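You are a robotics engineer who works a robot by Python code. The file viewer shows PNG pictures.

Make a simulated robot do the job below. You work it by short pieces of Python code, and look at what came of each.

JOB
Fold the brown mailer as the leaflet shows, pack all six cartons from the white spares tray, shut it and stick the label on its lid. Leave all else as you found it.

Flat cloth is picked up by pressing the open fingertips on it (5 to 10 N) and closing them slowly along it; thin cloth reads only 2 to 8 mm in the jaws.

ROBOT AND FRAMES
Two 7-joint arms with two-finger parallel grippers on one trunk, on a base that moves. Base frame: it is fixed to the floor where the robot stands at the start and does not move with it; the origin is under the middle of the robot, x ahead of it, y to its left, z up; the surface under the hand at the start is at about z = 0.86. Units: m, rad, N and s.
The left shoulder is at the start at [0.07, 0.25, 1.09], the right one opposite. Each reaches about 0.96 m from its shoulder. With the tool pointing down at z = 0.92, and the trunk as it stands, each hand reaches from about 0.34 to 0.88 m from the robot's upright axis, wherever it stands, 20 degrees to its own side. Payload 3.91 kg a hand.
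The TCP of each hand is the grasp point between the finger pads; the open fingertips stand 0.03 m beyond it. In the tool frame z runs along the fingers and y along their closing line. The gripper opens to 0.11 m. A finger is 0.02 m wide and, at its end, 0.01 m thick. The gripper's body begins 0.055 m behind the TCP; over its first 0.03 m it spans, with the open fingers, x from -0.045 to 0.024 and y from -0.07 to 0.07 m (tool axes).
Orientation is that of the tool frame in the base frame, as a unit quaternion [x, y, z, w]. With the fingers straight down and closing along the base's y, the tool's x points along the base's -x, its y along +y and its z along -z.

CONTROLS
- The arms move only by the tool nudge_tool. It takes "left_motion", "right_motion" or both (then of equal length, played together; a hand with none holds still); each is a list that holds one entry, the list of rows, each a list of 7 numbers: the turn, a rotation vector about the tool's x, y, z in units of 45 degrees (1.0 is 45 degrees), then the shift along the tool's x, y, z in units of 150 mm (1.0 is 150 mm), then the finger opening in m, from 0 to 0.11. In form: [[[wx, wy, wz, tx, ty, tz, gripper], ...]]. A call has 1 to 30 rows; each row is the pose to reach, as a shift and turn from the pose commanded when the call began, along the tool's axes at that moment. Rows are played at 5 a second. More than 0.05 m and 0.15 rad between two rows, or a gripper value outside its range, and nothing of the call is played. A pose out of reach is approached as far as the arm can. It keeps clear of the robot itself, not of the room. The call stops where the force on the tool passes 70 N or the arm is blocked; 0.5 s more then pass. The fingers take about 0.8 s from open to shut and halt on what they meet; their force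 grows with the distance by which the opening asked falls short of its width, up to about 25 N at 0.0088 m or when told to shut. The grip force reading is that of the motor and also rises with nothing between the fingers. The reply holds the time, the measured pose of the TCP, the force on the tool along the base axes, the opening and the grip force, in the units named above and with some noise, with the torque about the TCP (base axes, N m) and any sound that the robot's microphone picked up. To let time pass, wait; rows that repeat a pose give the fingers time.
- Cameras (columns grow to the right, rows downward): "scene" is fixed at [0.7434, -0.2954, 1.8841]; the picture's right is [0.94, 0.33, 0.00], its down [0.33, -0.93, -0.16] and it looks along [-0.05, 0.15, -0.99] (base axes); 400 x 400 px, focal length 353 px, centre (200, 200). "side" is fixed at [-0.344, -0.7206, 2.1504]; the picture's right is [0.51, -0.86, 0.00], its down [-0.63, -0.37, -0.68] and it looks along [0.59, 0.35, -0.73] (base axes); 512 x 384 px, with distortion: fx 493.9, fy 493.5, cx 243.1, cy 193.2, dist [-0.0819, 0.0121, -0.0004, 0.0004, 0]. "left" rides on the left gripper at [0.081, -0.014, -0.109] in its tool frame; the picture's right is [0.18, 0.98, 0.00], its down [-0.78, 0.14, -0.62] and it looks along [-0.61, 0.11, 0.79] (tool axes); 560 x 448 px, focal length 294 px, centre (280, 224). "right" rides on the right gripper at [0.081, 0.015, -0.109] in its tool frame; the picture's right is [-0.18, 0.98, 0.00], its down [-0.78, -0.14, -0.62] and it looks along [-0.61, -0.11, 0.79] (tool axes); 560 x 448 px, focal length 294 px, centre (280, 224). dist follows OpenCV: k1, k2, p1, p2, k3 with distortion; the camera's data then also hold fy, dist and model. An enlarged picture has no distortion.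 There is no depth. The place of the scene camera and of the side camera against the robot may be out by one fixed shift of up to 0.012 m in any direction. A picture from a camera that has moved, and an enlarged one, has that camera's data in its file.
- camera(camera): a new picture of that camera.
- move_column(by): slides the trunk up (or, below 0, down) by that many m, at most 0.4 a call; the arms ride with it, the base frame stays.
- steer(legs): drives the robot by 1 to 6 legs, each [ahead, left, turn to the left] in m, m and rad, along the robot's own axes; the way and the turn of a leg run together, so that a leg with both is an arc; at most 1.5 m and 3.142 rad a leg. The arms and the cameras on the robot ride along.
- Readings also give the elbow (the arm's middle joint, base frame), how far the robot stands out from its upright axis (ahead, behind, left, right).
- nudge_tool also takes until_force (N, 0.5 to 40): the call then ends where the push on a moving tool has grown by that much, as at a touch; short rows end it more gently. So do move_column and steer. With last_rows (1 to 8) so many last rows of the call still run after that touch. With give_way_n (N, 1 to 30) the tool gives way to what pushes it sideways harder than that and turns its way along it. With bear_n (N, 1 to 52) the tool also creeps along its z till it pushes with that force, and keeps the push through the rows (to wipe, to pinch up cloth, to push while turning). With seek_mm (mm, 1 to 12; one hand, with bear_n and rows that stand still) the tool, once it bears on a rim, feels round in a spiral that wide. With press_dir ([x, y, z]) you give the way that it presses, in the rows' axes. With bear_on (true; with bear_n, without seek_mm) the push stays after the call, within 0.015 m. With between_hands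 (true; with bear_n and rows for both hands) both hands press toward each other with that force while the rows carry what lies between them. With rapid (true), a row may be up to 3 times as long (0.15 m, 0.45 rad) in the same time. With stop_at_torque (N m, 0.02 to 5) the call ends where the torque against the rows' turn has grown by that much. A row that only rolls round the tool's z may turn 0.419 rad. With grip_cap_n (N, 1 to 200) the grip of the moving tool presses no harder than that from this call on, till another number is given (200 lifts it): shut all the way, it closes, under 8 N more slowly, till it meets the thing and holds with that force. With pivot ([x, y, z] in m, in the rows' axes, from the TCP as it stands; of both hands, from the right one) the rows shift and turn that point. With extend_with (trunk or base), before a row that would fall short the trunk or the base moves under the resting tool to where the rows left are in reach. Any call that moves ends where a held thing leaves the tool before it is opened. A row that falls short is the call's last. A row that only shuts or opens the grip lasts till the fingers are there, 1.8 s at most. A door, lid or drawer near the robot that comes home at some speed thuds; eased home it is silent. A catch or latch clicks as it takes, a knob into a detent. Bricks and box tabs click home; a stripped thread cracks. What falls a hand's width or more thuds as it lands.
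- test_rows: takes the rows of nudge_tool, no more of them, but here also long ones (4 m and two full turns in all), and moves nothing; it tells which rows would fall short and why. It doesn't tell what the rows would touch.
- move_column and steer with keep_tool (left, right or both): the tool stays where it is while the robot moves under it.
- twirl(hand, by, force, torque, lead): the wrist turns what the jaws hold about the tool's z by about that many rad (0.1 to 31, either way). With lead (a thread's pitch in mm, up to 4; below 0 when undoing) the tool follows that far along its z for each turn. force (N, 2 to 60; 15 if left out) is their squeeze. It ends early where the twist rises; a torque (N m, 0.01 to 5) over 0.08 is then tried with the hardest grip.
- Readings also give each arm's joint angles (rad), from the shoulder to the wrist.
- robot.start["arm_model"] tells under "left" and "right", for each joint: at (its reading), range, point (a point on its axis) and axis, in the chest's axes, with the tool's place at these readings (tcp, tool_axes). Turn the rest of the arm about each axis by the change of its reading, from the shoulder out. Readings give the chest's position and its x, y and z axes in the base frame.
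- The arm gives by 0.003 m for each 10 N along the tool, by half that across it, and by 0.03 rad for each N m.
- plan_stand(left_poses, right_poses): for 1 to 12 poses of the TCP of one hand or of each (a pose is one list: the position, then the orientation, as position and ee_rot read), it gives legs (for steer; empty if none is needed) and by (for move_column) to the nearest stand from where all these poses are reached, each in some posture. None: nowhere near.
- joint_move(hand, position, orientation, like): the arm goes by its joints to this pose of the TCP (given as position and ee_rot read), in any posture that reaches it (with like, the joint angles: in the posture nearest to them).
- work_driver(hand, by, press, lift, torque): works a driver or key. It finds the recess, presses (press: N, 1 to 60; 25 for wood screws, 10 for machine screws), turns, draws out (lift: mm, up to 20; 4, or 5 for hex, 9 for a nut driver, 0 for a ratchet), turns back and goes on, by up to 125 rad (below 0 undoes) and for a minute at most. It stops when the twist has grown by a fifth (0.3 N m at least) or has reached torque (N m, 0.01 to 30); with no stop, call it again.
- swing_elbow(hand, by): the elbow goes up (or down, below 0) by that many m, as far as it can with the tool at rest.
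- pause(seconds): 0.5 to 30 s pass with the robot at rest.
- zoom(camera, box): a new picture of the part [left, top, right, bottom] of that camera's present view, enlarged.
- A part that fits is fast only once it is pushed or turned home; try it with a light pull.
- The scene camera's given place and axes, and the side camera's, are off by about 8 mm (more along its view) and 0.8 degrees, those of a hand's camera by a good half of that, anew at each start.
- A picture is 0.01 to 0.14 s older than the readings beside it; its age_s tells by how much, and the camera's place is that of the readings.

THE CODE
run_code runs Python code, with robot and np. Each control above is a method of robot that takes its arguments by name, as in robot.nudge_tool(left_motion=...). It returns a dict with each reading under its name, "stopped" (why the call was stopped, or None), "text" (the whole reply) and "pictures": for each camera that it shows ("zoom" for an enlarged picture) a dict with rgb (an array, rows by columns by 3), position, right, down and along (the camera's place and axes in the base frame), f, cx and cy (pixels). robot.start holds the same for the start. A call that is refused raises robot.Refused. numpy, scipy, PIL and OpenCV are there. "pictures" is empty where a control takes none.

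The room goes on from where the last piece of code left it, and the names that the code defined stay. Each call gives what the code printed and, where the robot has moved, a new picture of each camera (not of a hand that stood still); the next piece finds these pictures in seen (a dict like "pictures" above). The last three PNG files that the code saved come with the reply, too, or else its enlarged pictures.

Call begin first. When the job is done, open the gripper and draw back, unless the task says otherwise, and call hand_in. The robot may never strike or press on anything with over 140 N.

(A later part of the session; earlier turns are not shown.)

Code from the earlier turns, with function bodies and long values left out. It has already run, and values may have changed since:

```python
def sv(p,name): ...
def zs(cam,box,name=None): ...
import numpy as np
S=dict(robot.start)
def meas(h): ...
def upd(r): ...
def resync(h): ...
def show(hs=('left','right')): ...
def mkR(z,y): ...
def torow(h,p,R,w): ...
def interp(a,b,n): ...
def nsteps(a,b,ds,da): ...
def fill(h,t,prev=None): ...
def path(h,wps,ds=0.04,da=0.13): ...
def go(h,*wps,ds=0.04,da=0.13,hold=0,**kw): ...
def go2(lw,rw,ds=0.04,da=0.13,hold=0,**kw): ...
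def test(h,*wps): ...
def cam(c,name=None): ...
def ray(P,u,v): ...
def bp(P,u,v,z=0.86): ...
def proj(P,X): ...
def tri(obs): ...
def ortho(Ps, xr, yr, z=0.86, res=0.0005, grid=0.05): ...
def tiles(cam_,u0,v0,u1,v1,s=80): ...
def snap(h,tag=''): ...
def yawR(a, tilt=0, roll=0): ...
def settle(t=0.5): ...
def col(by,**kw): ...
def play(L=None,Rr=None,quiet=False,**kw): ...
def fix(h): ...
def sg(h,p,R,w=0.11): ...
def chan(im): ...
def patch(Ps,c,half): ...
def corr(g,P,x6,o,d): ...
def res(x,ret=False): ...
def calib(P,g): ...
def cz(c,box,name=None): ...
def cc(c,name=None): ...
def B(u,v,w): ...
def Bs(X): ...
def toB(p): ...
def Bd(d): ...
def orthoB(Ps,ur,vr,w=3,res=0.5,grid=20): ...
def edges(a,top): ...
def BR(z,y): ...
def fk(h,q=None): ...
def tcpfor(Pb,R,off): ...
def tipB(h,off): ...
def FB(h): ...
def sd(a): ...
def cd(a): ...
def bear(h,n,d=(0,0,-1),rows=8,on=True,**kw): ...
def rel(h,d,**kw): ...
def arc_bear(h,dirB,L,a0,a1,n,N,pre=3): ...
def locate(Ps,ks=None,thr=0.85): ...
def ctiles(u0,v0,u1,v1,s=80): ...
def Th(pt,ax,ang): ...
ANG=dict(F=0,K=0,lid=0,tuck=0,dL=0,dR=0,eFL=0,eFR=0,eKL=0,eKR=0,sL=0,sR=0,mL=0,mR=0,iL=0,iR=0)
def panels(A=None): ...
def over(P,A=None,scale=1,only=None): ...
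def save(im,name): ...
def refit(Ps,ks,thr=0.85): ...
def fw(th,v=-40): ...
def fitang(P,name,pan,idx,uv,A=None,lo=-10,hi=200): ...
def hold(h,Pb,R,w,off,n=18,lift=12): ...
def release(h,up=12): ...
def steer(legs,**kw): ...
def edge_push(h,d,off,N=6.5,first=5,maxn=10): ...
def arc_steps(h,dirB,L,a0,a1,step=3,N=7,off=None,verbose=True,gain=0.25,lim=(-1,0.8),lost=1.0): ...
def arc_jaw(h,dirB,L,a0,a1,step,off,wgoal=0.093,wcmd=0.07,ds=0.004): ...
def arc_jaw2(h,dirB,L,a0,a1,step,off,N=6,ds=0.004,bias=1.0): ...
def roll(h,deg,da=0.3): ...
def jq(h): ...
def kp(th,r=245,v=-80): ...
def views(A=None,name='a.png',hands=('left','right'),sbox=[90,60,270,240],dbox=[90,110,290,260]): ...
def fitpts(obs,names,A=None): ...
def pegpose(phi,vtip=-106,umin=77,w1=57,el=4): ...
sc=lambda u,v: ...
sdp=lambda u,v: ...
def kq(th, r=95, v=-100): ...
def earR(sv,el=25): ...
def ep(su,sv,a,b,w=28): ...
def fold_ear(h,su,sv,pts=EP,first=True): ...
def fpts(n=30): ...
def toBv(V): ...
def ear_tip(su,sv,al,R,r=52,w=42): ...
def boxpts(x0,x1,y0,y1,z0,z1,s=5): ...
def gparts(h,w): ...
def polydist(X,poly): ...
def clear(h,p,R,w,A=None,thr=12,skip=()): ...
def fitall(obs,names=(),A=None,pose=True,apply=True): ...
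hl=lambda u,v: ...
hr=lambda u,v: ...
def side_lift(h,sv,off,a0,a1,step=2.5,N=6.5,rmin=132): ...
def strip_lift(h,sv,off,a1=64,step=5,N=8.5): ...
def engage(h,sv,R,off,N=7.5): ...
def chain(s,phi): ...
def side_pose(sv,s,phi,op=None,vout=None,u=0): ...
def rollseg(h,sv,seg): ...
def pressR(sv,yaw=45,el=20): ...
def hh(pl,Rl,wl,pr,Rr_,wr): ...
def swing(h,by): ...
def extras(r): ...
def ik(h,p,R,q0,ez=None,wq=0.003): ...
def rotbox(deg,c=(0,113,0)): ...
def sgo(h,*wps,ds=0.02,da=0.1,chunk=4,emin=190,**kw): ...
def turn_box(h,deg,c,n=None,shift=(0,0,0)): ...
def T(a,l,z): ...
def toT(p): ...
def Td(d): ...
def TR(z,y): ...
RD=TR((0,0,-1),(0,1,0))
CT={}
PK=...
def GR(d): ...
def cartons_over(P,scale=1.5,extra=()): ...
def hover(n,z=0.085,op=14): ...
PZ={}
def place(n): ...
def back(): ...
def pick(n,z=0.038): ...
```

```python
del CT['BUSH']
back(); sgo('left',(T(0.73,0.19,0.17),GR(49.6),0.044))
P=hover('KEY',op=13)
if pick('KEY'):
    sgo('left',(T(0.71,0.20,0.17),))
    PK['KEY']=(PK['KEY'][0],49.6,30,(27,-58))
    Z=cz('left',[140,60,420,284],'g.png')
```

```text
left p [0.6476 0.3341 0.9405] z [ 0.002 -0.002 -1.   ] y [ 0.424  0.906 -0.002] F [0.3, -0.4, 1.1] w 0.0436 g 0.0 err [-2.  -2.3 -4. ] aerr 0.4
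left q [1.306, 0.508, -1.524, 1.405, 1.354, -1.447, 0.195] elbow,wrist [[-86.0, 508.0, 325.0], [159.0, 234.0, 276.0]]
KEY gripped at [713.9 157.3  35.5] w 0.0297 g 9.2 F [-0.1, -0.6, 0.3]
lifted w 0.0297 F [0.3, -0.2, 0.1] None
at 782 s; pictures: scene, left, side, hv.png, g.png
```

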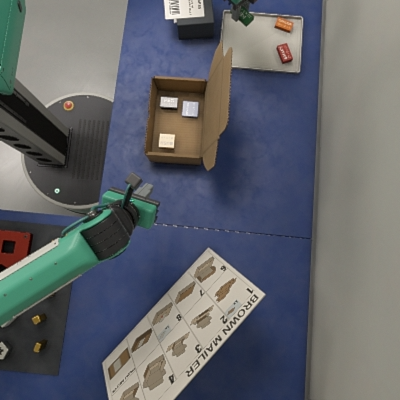

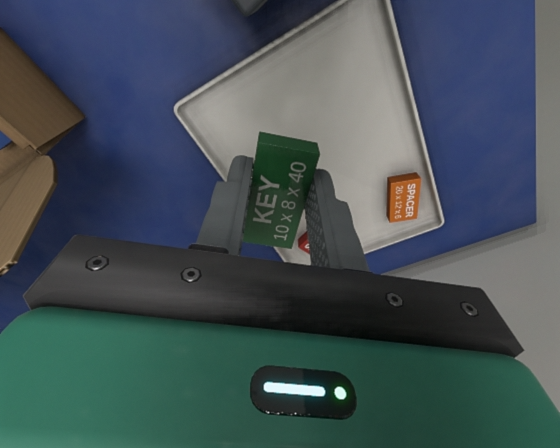

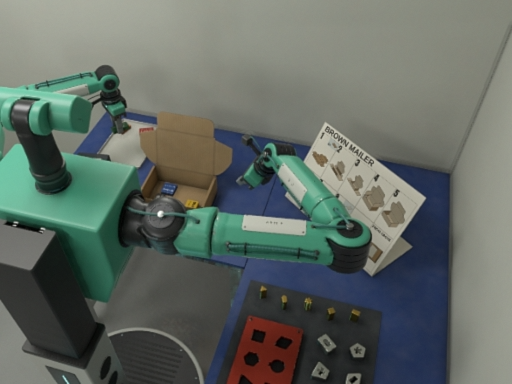

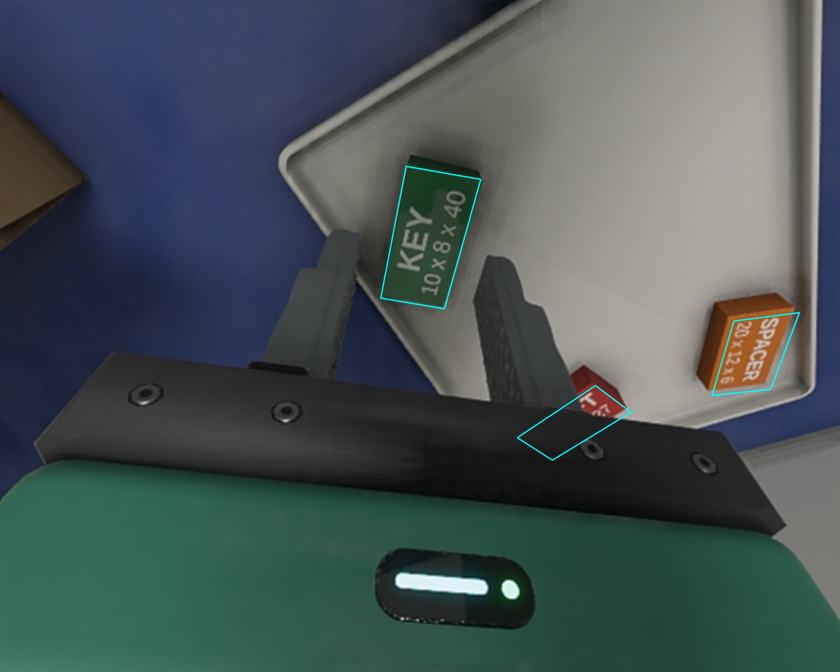

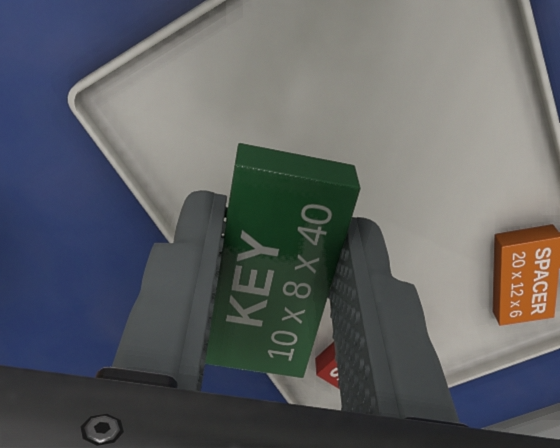

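```python
PK['KEY']=(PK['KEY'][0],49.6,30,(29,-58))
print(place('KEY')); del CT['KEY']
Z=cz('scene',[135,65,235,175],'bx.png')
back(); P=hover('SHAFT')
```

```text
KEY set at [ 28.  -58.4  35.7] F [ 0.2 -0.4  0.9] True
True
left p [0.7831 0.3873 0.9441] z [ 0.001  0.006 -1.   ] y [0.812 0.584 0.004] F [0.1, 0.7, -0.8] w 0.0464 g 0.0 err [-0.9 -1.9 -0.4] aerr 0.4
left q [1.356, 0.157, -1.466, 0.562, 1.393, -1.424, -0.81] elbow,wrist [[-42.0, 374.0, 335.0], [303.0, 250.0, 279.0]]
at 805 s; pictures: scene, left, side, bx.png, hv.png
```

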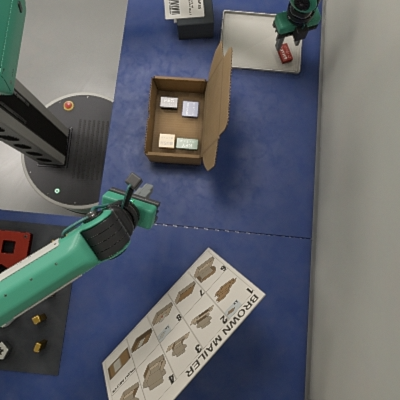

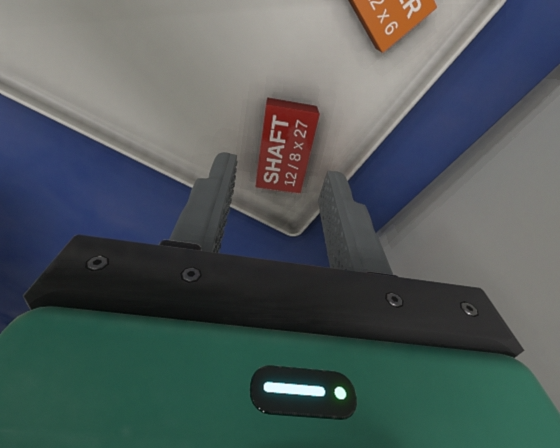

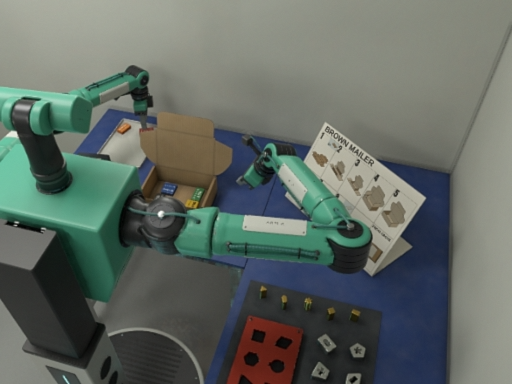

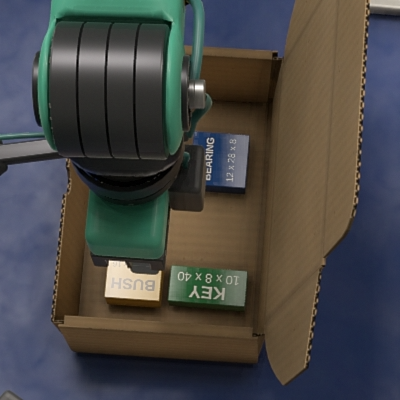

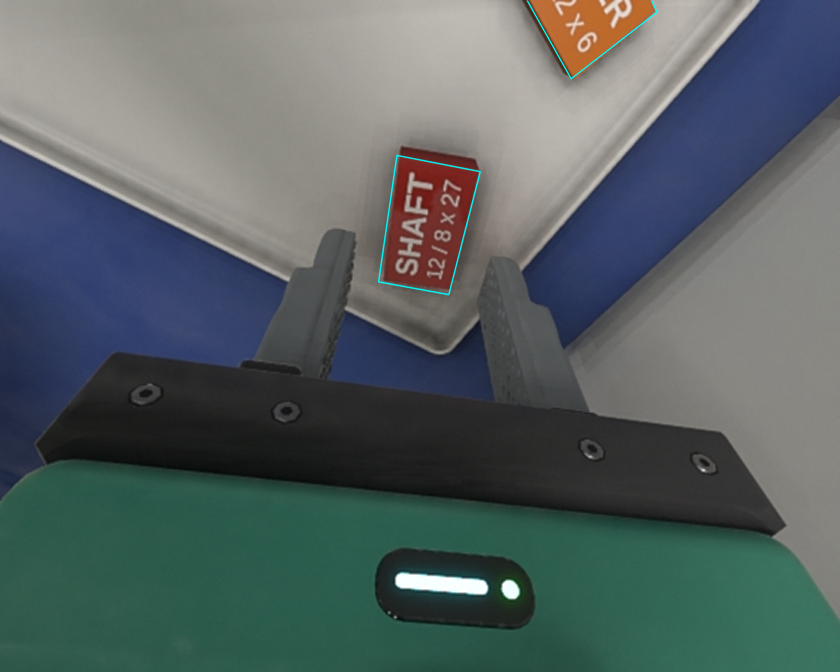

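```python
PK['SHAFT']=(PK['SHAFT'][0],20.8,32.7,(32,-8.5))
if pick('SHAFT'):
    print(place('SHAFT')); del CT['SHAFT']
    back()
    Z=cz('scene',[135,65,235,175],'bx.png')
    P=hover('SPACER')
```

```text
SHAFT gripped at [861.2 172.5  36.4] w 0.0314 g 8.7 F [0.2, -0.7, 1.3]
lifted w 0.0314 F [-0.3, 0.1, -0.6] None
SHAFT set at [31.  -9.8 36.4] F [ 0.4 -0.4  0.1] True
True
left p [0.7528 0.4799 0.9436] z [-0.001  0.001 -1.   ] y [ 0.998 -0.062 -0.001] F [-0.4, 0.0, -0.9] w 0.0656 g 0.0 err [ 0.2  0.8 -0.9] aerr 0.1
left q [1.351, 0.333, -1.48, 0.661, 1.426, -1.415, -1.571] elbow,wrist [[-56.0, 444.0, 337.0], [297.0, 347.0, 278.0]]
at 838 s; pictures: scene, left, side, bx.png, hv.png
```

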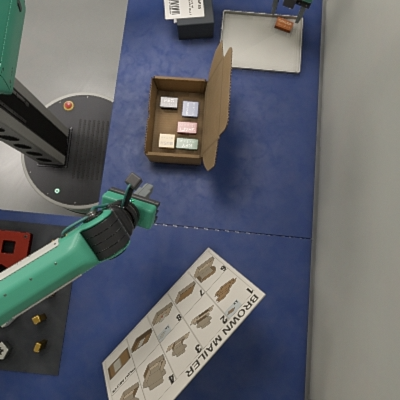

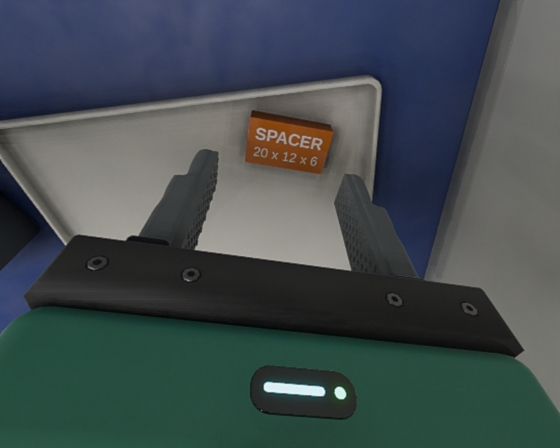

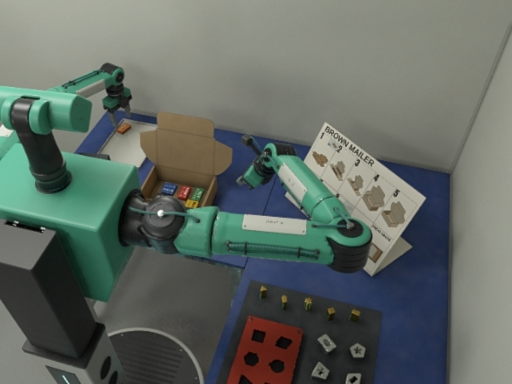

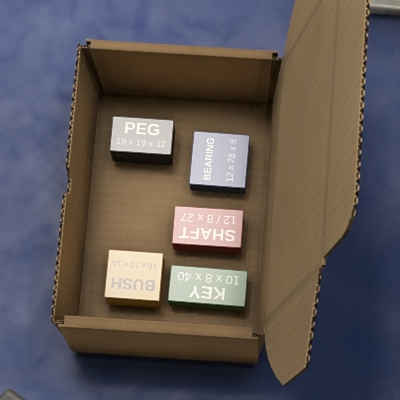

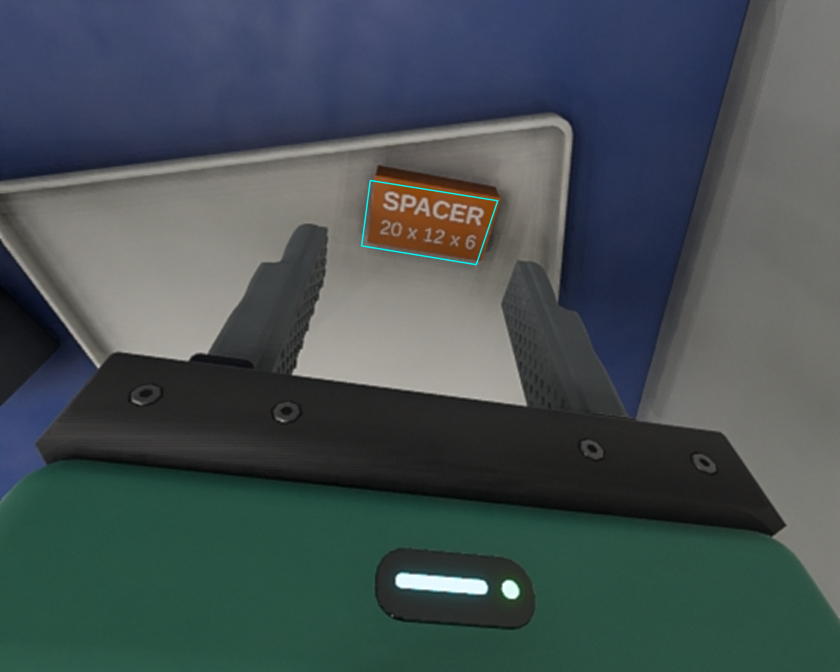

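```python
PK['SPACER']=((851,266.5),-18.5,51.3,(-25,6))
go('left',(None,None,0.063),hold=2)
if pick('SPACER'):
    n='SPACER'; c,d,w,(u,v)=PK[n]
    ok=sgo('left',(T(0.66,0.215,0.17),GR(30)),(T(0.55,0.20,0.17),RD),(B(u,v,160),RD),(B(u,v,90),RD),ds=0.04,da=0.13,chunk=6)
    go('left',(B(u,v,68),),ds=0.02,hold=2,quiet=True)
    e=B(u,v,68)-meas('left')[0]; e[2]=0; print(e*1000)
    go('left',(B(u,v,68)+e,),hold=1,quiet=True)
    r=go('left',(B(u,v,PZ[n]*1000-5)+e,),ds=0.003,until_force=2.5,quiet=True)
    print(n,'set at',toB(meas('left')[0]).round(1),'F',FB('left').round(1),bool(r['stopped']))
    if toB(meas('left')[0])[2]<PZ[n]*1000+4:
        go('left',(None,None,S['left_width']+0.007),hold=3,quiet=True)
        rel('left',(0,0,35),ds=0.01,quiet=True)
        go('left',(B(-40,6,170),),ds=0.04,hold=1,quiet=True)
Z=cz('left',[80,0,480,320],'bx.png')
```

```text
>> stops so far: 1
SPACER gripped at [849.2 269.5  37.7] w 0.0515 g 9.5 F [-0.8, 0.5, 0.4]
lifted w 0.0515 F [-0.4, 0.7, -0.3] None
[-1.9363 -3.0985  0.    ]
SPACER set at [-26.4   5.   35.6] F [-0.2 -0.1  0.3] True
at 863 s; pictures: scene, left, side, bx.png
```

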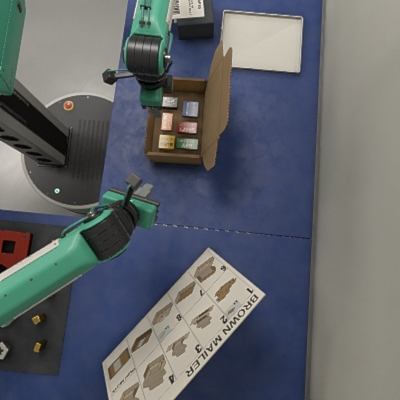

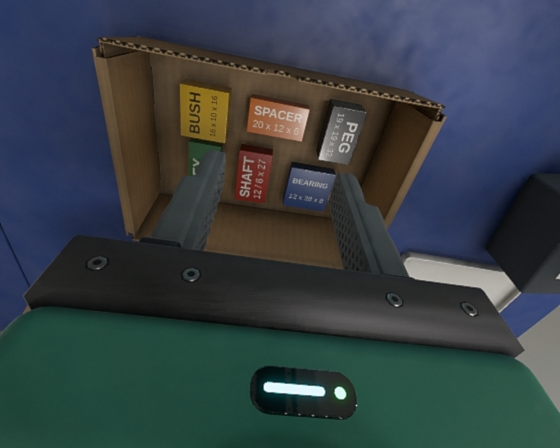

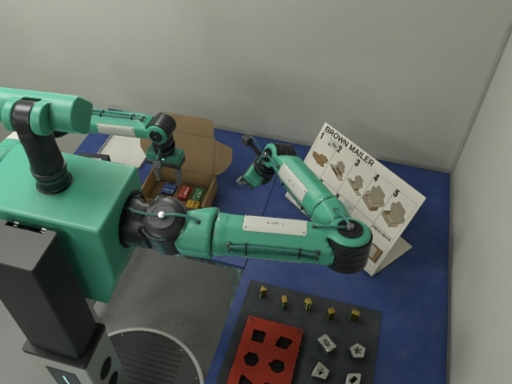

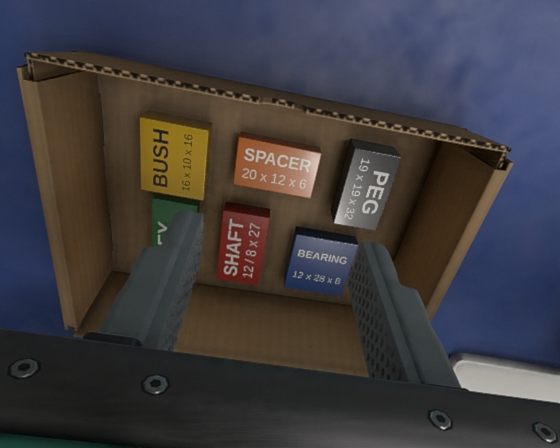

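```python
def lidf(A=None):
    pn=panels(A)['lid']; o=(pn[0]+pn[3])/2; s=(pn[1]-pn[0]); s/=np.linalg.norm(s); v=np.array([0,1.,0]); n=np.cross(s,v)
    return o,s,v,n     # hinge middle, along lid, left, inner normal
print(lidf())
def dustpose(sg,phi,tau=45,tip=(42,96),cam='out',A=None):
    o,s,v,n=lidf(A); r=sg*v*cd(phi)+n*sd(phi)
    z=-(r*sd(tau)+s*cd(tau)); x=(r*cd(tau)-s*sd(tau))*(1 if cam=='out' else -1)
    R=BR(z,np.cross(z,x)); tp=o+sg*105.5*v+r*tip[0]+s*tip[1]
    return tcpfor(tp,R,(0,0,30)),R
def tuckpose(sg,phi,d0=45,ov=20,A=None,cam='tip'):
    o,s,v,n=lidf(A); d=s*cd(phi)+n*sd(phi)
    z=-sg*v; x=d*(1 if cam=='tip' else -1); R=BR(z,np.cross(z,x)); tp=o+145*s+d0*d+sg*(100-ov)*v
    return tcpfor(tp,R,(0,0,30)),R
_g=gparts
def gparts(h,w):
    d=_g(h,w); d['bump']=boxpts(-58,-24,-35,35,-135,-85); return d
for tau in (35,45,55):
  for h,sg,cm in(('left',1,'out'),('right',-1,'in')):
    print(h,tau)
    for phi in (0,60,100,125,138):
        p,R=dustpose(sg,phi,tau,cam=cm); k='dL' if sg>0 else 'dR'
        print('  ',phi,[c for c in clear(h,p,R,0.003,{k:phi},thr=20) if not c.startswith('fing-'+k)], toT(p-R.apply([0,0,0.19])).round(2))
```

```text
(array([79.4876,  0.    , 73.3258]), array([0.2756, 0.    , 0.9613]), array([0., 1., 0.]), array([-0.9613,  0.    ,  0.2756]))
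left 35
   0 [] [0.71 0.19 0.34]
   60 [] [0.57 0.11 0.38]
   100 [] [ 0.55 -0.    0.38]
   125 ['fing-lid 20', 'body-tuck 16'] [ 0.57 -0.07  0.38]
   138 ['fing-lid 13', 'body-lid 19', 'body-tuck -1', 'bump-tuck 17'] [ 0.6  -0.1   0.37]
right 35
   0 [] [ 0.71 -0.35  0.34]
   60 [] [ 0.57 -0.27  0.38]
   100 [] [ 0.55 -0.16  0.38]
   125 ['fing-lid 20', 'body-tuck 16'] [ 0.57 -0.09  0.38]
   138 ['fing-lid 13', 'body-lid 19', 'body-tuck -1'] [ 0.6  -0.06  0.37]
left 45
   0 [] [0.7  0.22 0.32]
   60 [] [0.53 0.12 0.36]
   100 [] [ 0.51 -0.01  0.37]
   125 [] [ 0.54 -0.09  0.36]
   138 ['fing-lid 13', 'body-lid 18', 'body-tuck 3'] [ 0.57 -0.12  0.35]
right 45
   0 [] [ 0.7  -0.38  0.32]
   60 [] [ 0.53 -0.28  0.36]
   100 [] [ 0.51 -0.15  0.37]
   125 [] [ 0.54 -0.07  0.36]
   138 ['fing-lid 13', 'body-lid 18', 'body-tuck 3'] [ 0.57 -0.04  0.35]
left 55
   0 [] [0.69 0.25 0.29]
   60 [] [0.51 0.14 0.34]
   100 [] [ 0.48 -0.01  0.35]
   125 [] [ 0.52 -0.1   0.34]
   138 ['fing-lid 14', 'body-lid 19', 'body-tuck 12'] [ 0.55 -0.14  0.33]
right 55
   0 [] [ 0.69 -0.41  0.29]
   60 [] [ 0.51 -0.3   0.34]
   100 [] [ 0.48 -0.15  0.35]
   125 [] [ 0.52 -0.06  0.34]
   138 ['fing-lid 14', 'body-lid 19', 'body-tuck 12'] [ 0.55 -0.02  0.33]
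at 863 s; pictures: none, as the robot has not moved
```

```python
def track(h,poses,q0,ez,dbase=(0,0,0)):
    q=np.array(q0); sh=Td(dbase)
    for nm,(p,R) in poses:
        q,e,ea,el=ik(h,p-sh,R,q,ez=ez)
        print('  ',nm,q.round(2),'err %.1f %.1f'%(e,ea),'elbow',(toT(fk(h,q)[0][3])+dbase).round(2))
for db in [(-0.055,0,0),(-0.11,0,0)]:
  for h,sg,cm in(('left',1,'out'),('right',-1,'in')):
    for ez in (1.22,1.33):
        print(db,h,ez)
        track(h,[(phi,dustpose(sg,phi,50,(47,97),cam=cm)) for phi in (0,35,70,105,125,142)],S[h+'_joint angles'],ez,db)
print(S['chest position'])
```

```text
(-0.055, 0, 0) left 1.22
   0 [ 1.41  0.59 -1.6   1.28  2.38 -1.12 -1.04] err 0.0 0.0 elbow [0.4  0.46 0.36]
   35 [ 1.38  0.74 -1.53  1.76  1.59 -0.79  0.08] err 0.0 0.0 elbow [0.36 0.51 0.36]
   70 [ 1.4   0.59 -1.53  1.95  0.92 -1.2   1.14] err 0.0 0.0 elbow [0.4  0.46 0.36]
   105 [ 1.43  0.27 -1.55  1.78  0.84 -1.74  1.68] err 0.0 0.0 elbow [0.45 0.34 0.36]
   125 [ 1.43  0.09 -1.57  1.54  0.89 -1.95  1.88] err 0.0 0.0 elbow [0.46 0.27 0.36]
   142 [ 1.5  -0.06 -1.67  1.28  1.06 -2.01  2.06] err 0.3 0.3 elbow [0.46 0.21 0.38]
(-0.055, 0, 0) left 1.33
   0 [ 1.7   0.52 -2.12  1.28  2.86 -0.98 -1.31] err 0.1 0.3 elbow [0.42 0.43 0.45]
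   35 [ 1.77  0.68 -2.05  1.76  1.92 -0.48 -0.02] err 0.0 0.0 elbow [0.38 0.49 0.47]
   70 [ 1.74  0.54 -1.93  1.95  1.02 -0.94  1.34] err 0.0 0.0 elbow [0.41 0.44 0.47]
   105 [ 1.72  0.22 -1.89  1.78  1.08 -1.48  1.86] err 0.0 0.0 elbow [0.45 0.32 0.47]
   125 [ 1.72  0.04 -1.92  1.54  1.24 -1.67  2.04] err 0.0 0.0 elbow [0.46 0.25 0.47]
   142 [ 1.73 -0.12 -2.01  1.27  1.42 -1.76  2.15] err 0.0 0.0 elbow [0.45 0.18 0.47]
(-0.055, 0, 0) right 1.22
   0 [ 1.38  0.82 -1.55  1.21 -0.73  1.33 -1.22] err 0.0 0.0 elbow [ 0.35 -0.53  0.36]
   35 [ 1.31  1.04 -1.43  1.74 -1.29  0.88 -0.32] err 0.0 0.0 elbow [ 0.28 -0.59  0.36]
   70 [ 1.33  0.98 -1.44  2.04 -2.09  1.07  0.85] err 0.0 0.0 elbow [ 0.3  -0.57  0.36]
   105 [ 1.4   0.68 -1.52  2.01 -2.32  1.64  1.54] err 0.0 0.0 elbow [ 0.39 -0.48  0.36]
   125 [ 1.42  0.49 -1.56  1.83 -2.28  1.9   1.8 ] err 0.0 0.0 elbow [ 0.43 -0.42  0.36]
   142 [ 1.48  0.34 -1.65  1.63 -2.15  2.01  2.02] err 0.2 0.3 elbow [ 0.45 -0.37  0.38]
(-0.055, 0, 0) right 1.33
   0 [ 1.79  0.7  -2.33  1.21 -0.16  1.18 -1.55] err 0.0 0.0 elbow [ 0.38 -0.5   0.47]
   35 [ 1.85  0.97 -2.17  1.74 -0.88  0.6  -0.54] err 0.0 0.0 elbow [ 0.3  -0.57  0.47]
   70 [ 1.83  0.93 -2.05  2.04 -2.03  0.8   1.03] err 0.0 0.0 elbow [ 0.32 -0.56  0.47]
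   105 [ 1.76  0.63 -1.95  2.01 -2.15  1.4   1.73] err 0.0 0.0 elbow [ 0.4  -0.47  0.47]
   125 [ 1.74  0.43 -1.95  1.83 -2.03  1.64  1.98] err 0.0 0.0 elbow [ 0.43 -0.4   0.47]
   142 [ 1.73  0.28 -1.99  1.63 -1.88  1.77  2.14] err 0.0 0.0 elbow [ 0.45 -0.34  0.47]
(-0.11, 0, 0) left 1.22
   0 [ 1.42  0.46 -1.6   0.99  2.43 -1.24 -1.14] err 0.0 0.0 elbow [0.37 0.41 0.36]
   35 [ 1.4   0.66 -1.52  1.56  1.71 -0.82 -0.07] err 0.0 0.0 elbow [0.33 0.48 0.36]
   70 [ 1.41  0.54 -1.51  1.78  0.98 -1.14  1.01] err 0.0 0.0 elbow [0.36 0.44 0.36]
   105 [ 1.43  0.24 -1.53  1.61  0.83 -1.66  1.56] err 0.0 0.0 elbow [0.4  0.33 0.36]
   125 [ 1.43  0.05 -1.55  1.35  0.84 -1.87  1.75] err 0.0 0.0 elbow [0.4  0.25 0.36]
   142 [ 1.43 -0.11 -1.56  1.05  0.86 -1.98  1.85] err 0.0 0.0 elbow [0.4  0.19 0.36]
(-0.11, 0, 0) left 1.33
   0 [ 1.63  0.41 -2.06  1.    2.86 -1.13 -1.34] err 0.3 0.6 elbow [0.38 0.39 0.43]
   35 [ 1.76  0.59 -2.06  1.56  2.17 -0.51 -0.26] err 0.0 0.0 elbow [0.34 0.46 0.47]
   70 [ 1.74  0.5  -1.94  1.78  1.11 -0.86  1.2 ] err 0.0 0.0 elbow [0.36 0.42 0.47]
   105 [ 1.72  0.2  -1.91  1.61  1.11 -1.39  1.74] err 0.0 0.0 elbow [0.4  0.31 0.47]
   125 [ 1.73 -0.   -1.96  1.35  1.25 -1.58  1.91] err 0.0 0.0 elbow [0.4  0.23 0.47]
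   142 [ 1.74 -0.2  -2.1   1.05  1.47 -1.67  1.99] err 0.0 0.0 elbow [0.39 0.16 0.47]
(-0.11, 0, 0) right 1.22
   0 [ 1.4   0.66 -1.57  0.92 -0.7   1.44 -1.31] err 0.0 0.0 elbow [ 0.34 -0.48  0.36]
   35 [ 1.35  0.93 -1.45  1.54 -1.22  0.92 -0.42] err 0.0 0.0 elbow [ 0.26 -0.56  0.36]
   70 [ 1.36  0.9  -1.44  1.86 -2.03  1.04  0.74] err 0.0 0.0 elbow [ 0.27 -0.55  0.36]
   105 [ 1.4   0.63 -1.51  1.83 -2.32  1.57  1.43] err 0.0 0.0 elbow [ 0.34 -0.47  0.36]
   125 [ 1.42  0.44 -1.54  1.65 -2.31  1.82  1.68] err 0.0 0.0 elbow [ 0.38 -0.4   0.36]
   142 [ 1.43  0.29 -1.57  1.43 -2.28  1.98  1.85] err 0.0 0.0 elbow [ 0.4  -0.34  0.36]
(-0.11, 0, 0) right 1.33
   0 [ 1.77  0.5  -2.53  0.92  0.11  1.33 -1.67] err 0.0 0.0 elbow [ 0.37 -0.43  0.47]
   35 [ 1.82  0.86 -2.15  1.54 -0.72  0.65 -0.68] err 0.0 0.0 elbow [ 0.28 -0.54  0.47]
   70 [ 1.81  0.85 -2.03  1.86 -1.92  0.75  0.9 ] err 0.0 0.0 elbow [ 0.29 -0.54  0.47]
   105 [ 1.76  0.58 -1.96  1.83 -2.12  1.32  1.62] err 0.0 0.0 elbow [ 0.35 -0.45  0.47]
   125 [ 1.74  0.39 -1.97  1.65 -2.02  1.56  1.86] err 0.0 0.0 elbow [ 0.39 -0.38  0.47]
   142 [ 1.73  0.22 -2.02  1.43 -1.88  1.7   2.01] err 0.0 0.0 elbow [ 0.4  -0.32  0.47]
[0.0532, 0.0122, 1.2747]
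at 863 s; pictures: none, as the robot has not moved
```

```python
sgo('left',(T(0.50,0.05,0.24),RD,0.03),(T(0.55,0.25,0.30),RD,0.03),ds=0.04)
steer([[-0.055,0,0]])
col(0.11)
show(); jq('left'); jq('right')
pL,RL=dustpose(1,0,50,(47,97),cam='in')
pf=T(0.58,0.25,0.42)
q,e,ea,el=ik('left',pf,RL,[1.4,0.8,-1.5,1.8,-0.8,0.9,-1.0],ez=1.36); print(q.round(2),e,ea,el)
```

```text
None [-0.0063, -0.0026, 0.271] [0.552, 0.29, 0.639, 0.723]
left p [0.4116 0.3684 1.2703] z [-0.004 -0.001 -1.   ] y [-0.258  0.966  0.001] F [-0.5, 0.1, 0.2] w 0.0304 g 0.0 err [0. 0. 0.] aerr 0.0
right p [ 0.5249 -0.1986  1.186 ] z [ 0.041  0.603 -0.797] y [0.998 0.017 0.064] F [-0.5, 0.0, 0.1] w 0.0 g 17.9 err [0. 0. 0.] aerr 0.0
left q [1.531, 0.946, -1.311, 2.056, 1.658, -1.782, 1.107] elbow,wrist [[-239.0, 643.0, 523.0], [-60.0, 328.0, 603.0]]
right q [1.88, 1.504, -2.035, 2.164, -1.215, 0.909, -0.855] elbow,wrist [[-434.0, -570.0, 532.0], [-134.0, -359.0, 479.0]]
[ 1.43  1.   -1.35  1.59 -0.78  1.37 -0.92] 0.00018049598846889075 0.00030419537509973203 [-257.8707  656.0059  500.5165]
at 872 s; pictures: scene, right, left, side
```

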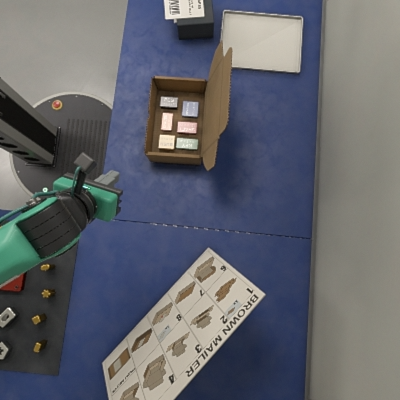

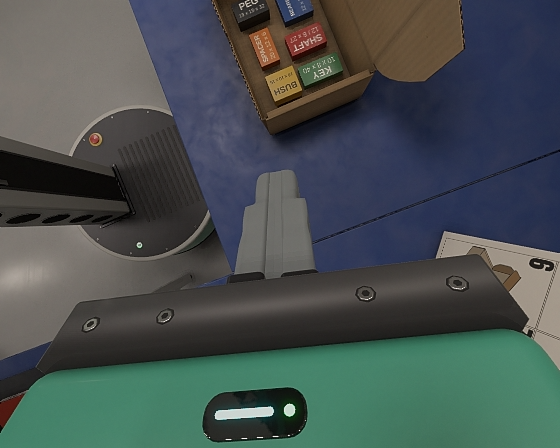

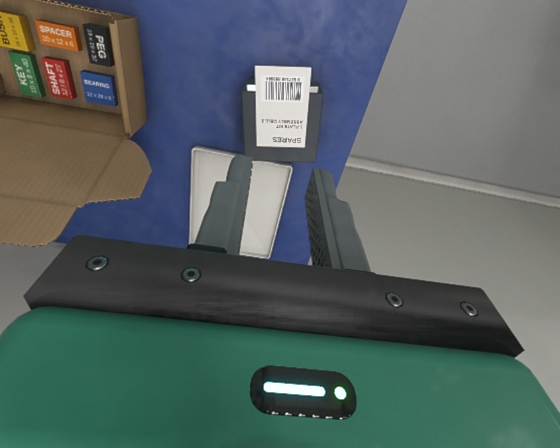

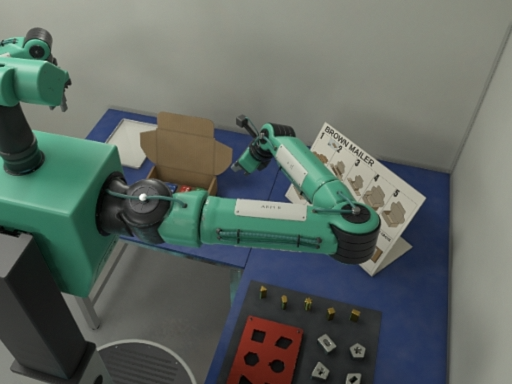

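```python
LB1=cz('left',[220,50,350,170],'lb1.png')
r=robot.joint_move(hand='left',position=[float(x) for x in pf],orientation=[float(x) for x in RL.as_quat()],like=[float(x) for x in q]); upd(r); print(extras(r)); settle(); resync('left'); jq('left')
def pre(p,R,d): return p-R.apply([0,0,d/1000])
pR,RR=dustpose(-1,0,50,(47,97),cam='in')
print(sgo('left',(pre(pL,RL,110),RL,0.03),ds=0.035))
print(sgo('right',(pre(pR,RR,110),RR,0.03),ds=0.035))
go2([(None,None,None)],[(None,None,None)],hold=1)
jq('left'); jq('right')
V=views(ANG,'a.png',sbox=[110,20,290,200],dbox=[80,100,280,250])
```

```text
['stops so far: 1']
left q [1.429, 1.004, -1.34, 1.599, -0.787, 1.374, -0.909] elbow,wrist [[-259.0, 657.0, 500.0], [61.0, 474.0, 540.0]]
True
True
  >> stops so far: 1
left q [1.258, 0.651, -1.41, 1.145, -0.869, 1.285, -1.166] elbow,wrist [[-172.0, 557.0, 427.0], [162.0, 405.0, 374.0]]
right q [1.513, 0.796, -1.944, 0.976, -0.445, 1.4, -1.545] elbow,wrist [[-188.0, -443.0, 500.0], [158.0, -408.0, 372.0]]
at 882 s; pictures: scene, right, left, side, lb1.png, a.png, ha.png
```

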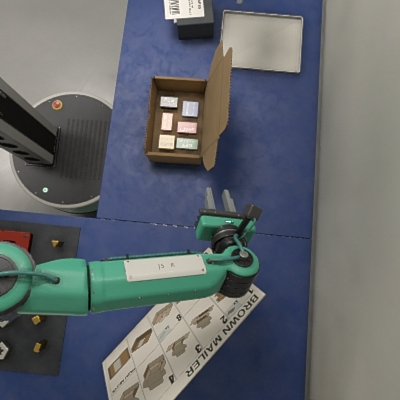

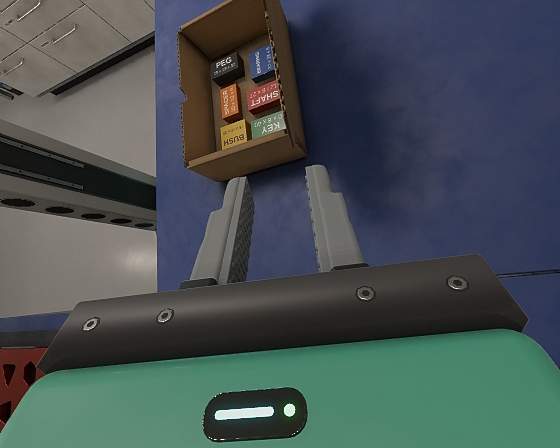

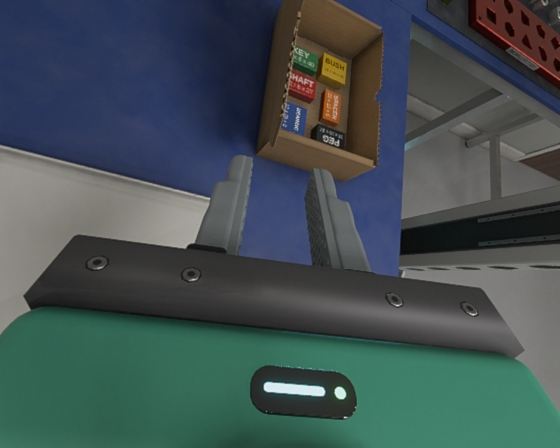

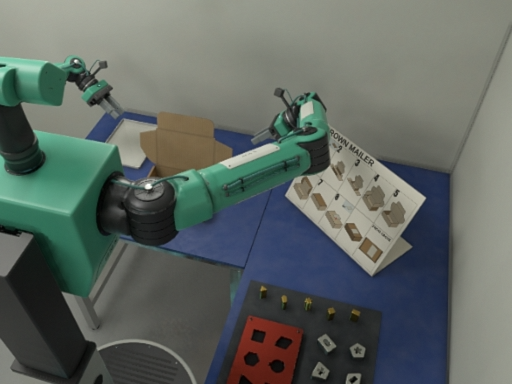

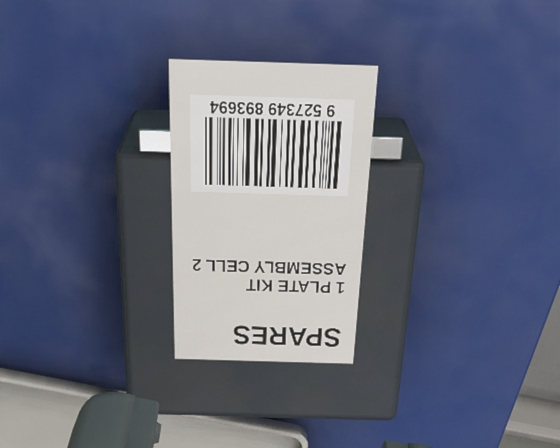

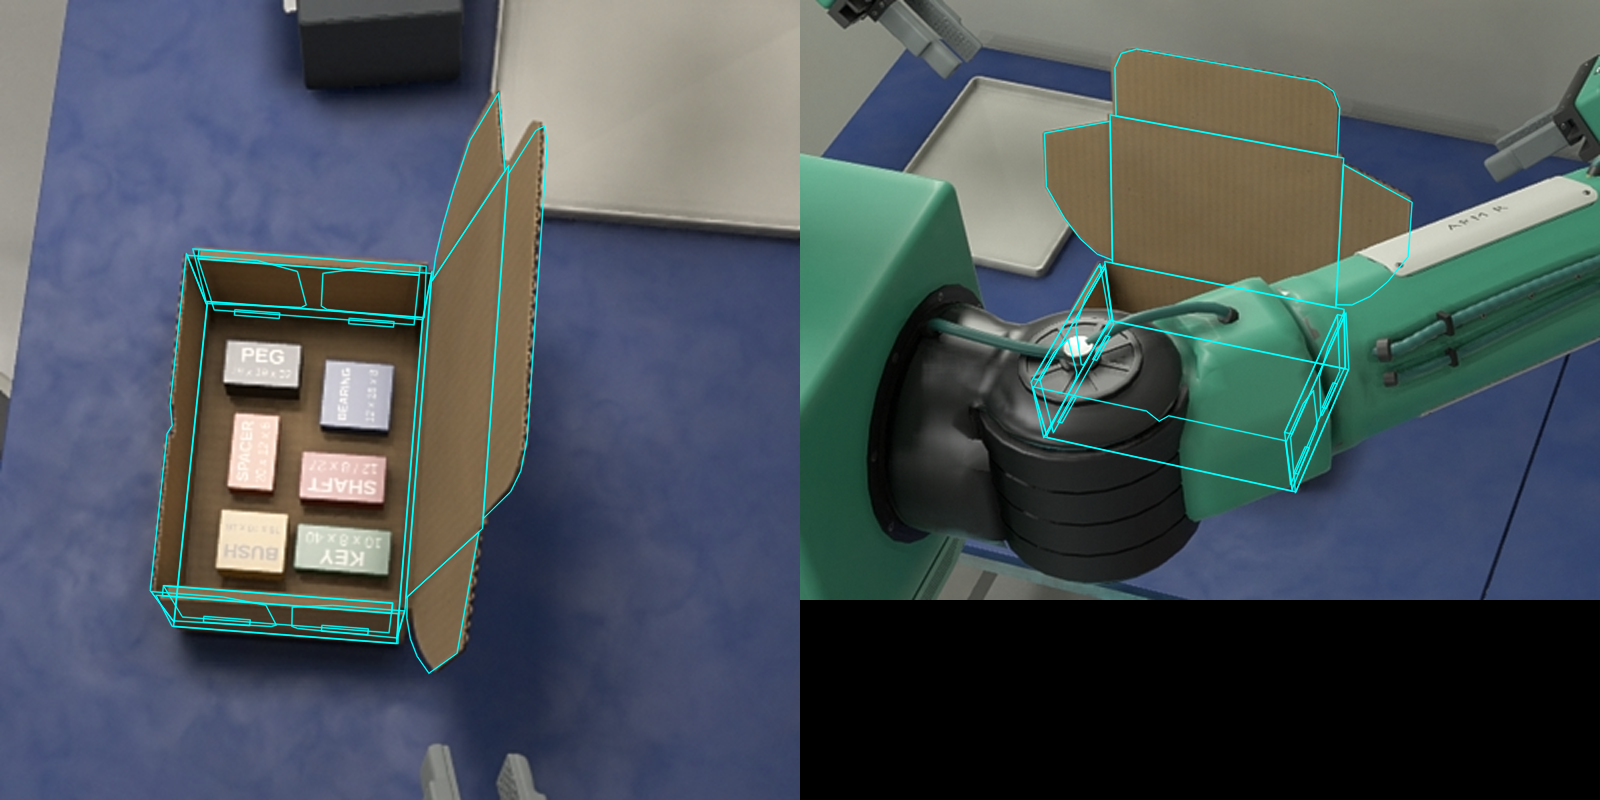

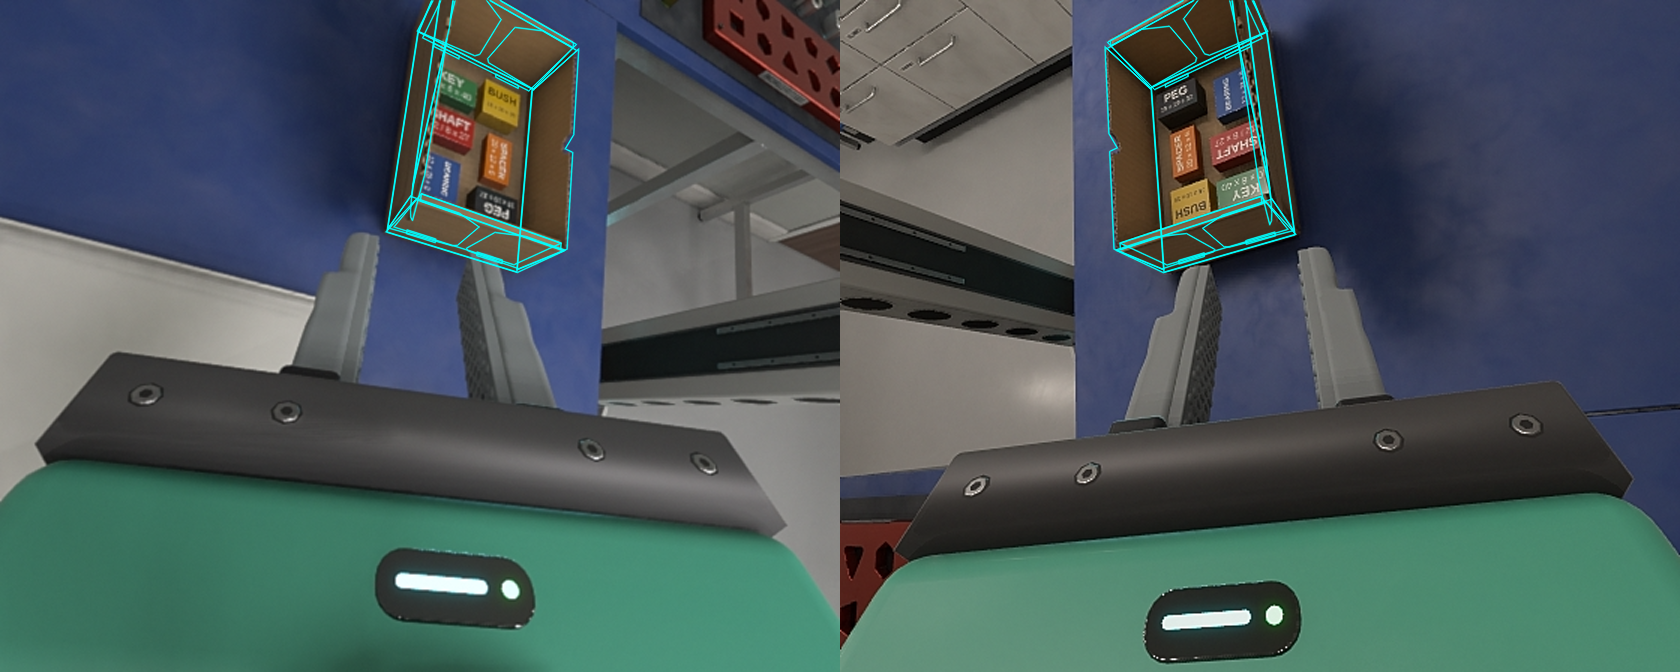

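```python
go2([(pre(pL,RL,45),RL,0.03)],[(pre(pR,RR,45),RR,0.03)],ds=0.025,hold=1)
r=go2([(pL,RL,0.03)],[(pR,RR,0.03)],ds=0.01,hold=2)
show()
V=views(ANG,'a.png',sbox=[110,20,290,200],dbox=[80,80,280,230])
test('left',*[dustpose(1,phi,50,(47,97),cam='in') for phi in (20,40,60,80,100,120,132,143)])
```

```text
>> stops so far: 1
  >> stops so far: 1
left p [0.6148 0.2642 1.0449] z [ 0.03  -0.786 -0.618] y [-0.929 -0.25   0.272] F [0.1, -1.0, -1.0] w 0.0304 g 0.0 err [0.5 0.8 0.3] aerr 0.2
right p [ 0.7061 -0.0746  1.0451] z [-0.37   0.692 -0.62 ] y [ 0.928  0.247 -0.278] F [0.6, -0.6, 0.0] w 0.0299 g 0.0 err [1.  1.  0.5] aerr 0.2
every row is in reach
at 885 s; pictures: scene, right, left, side, a.png, ha.png
```

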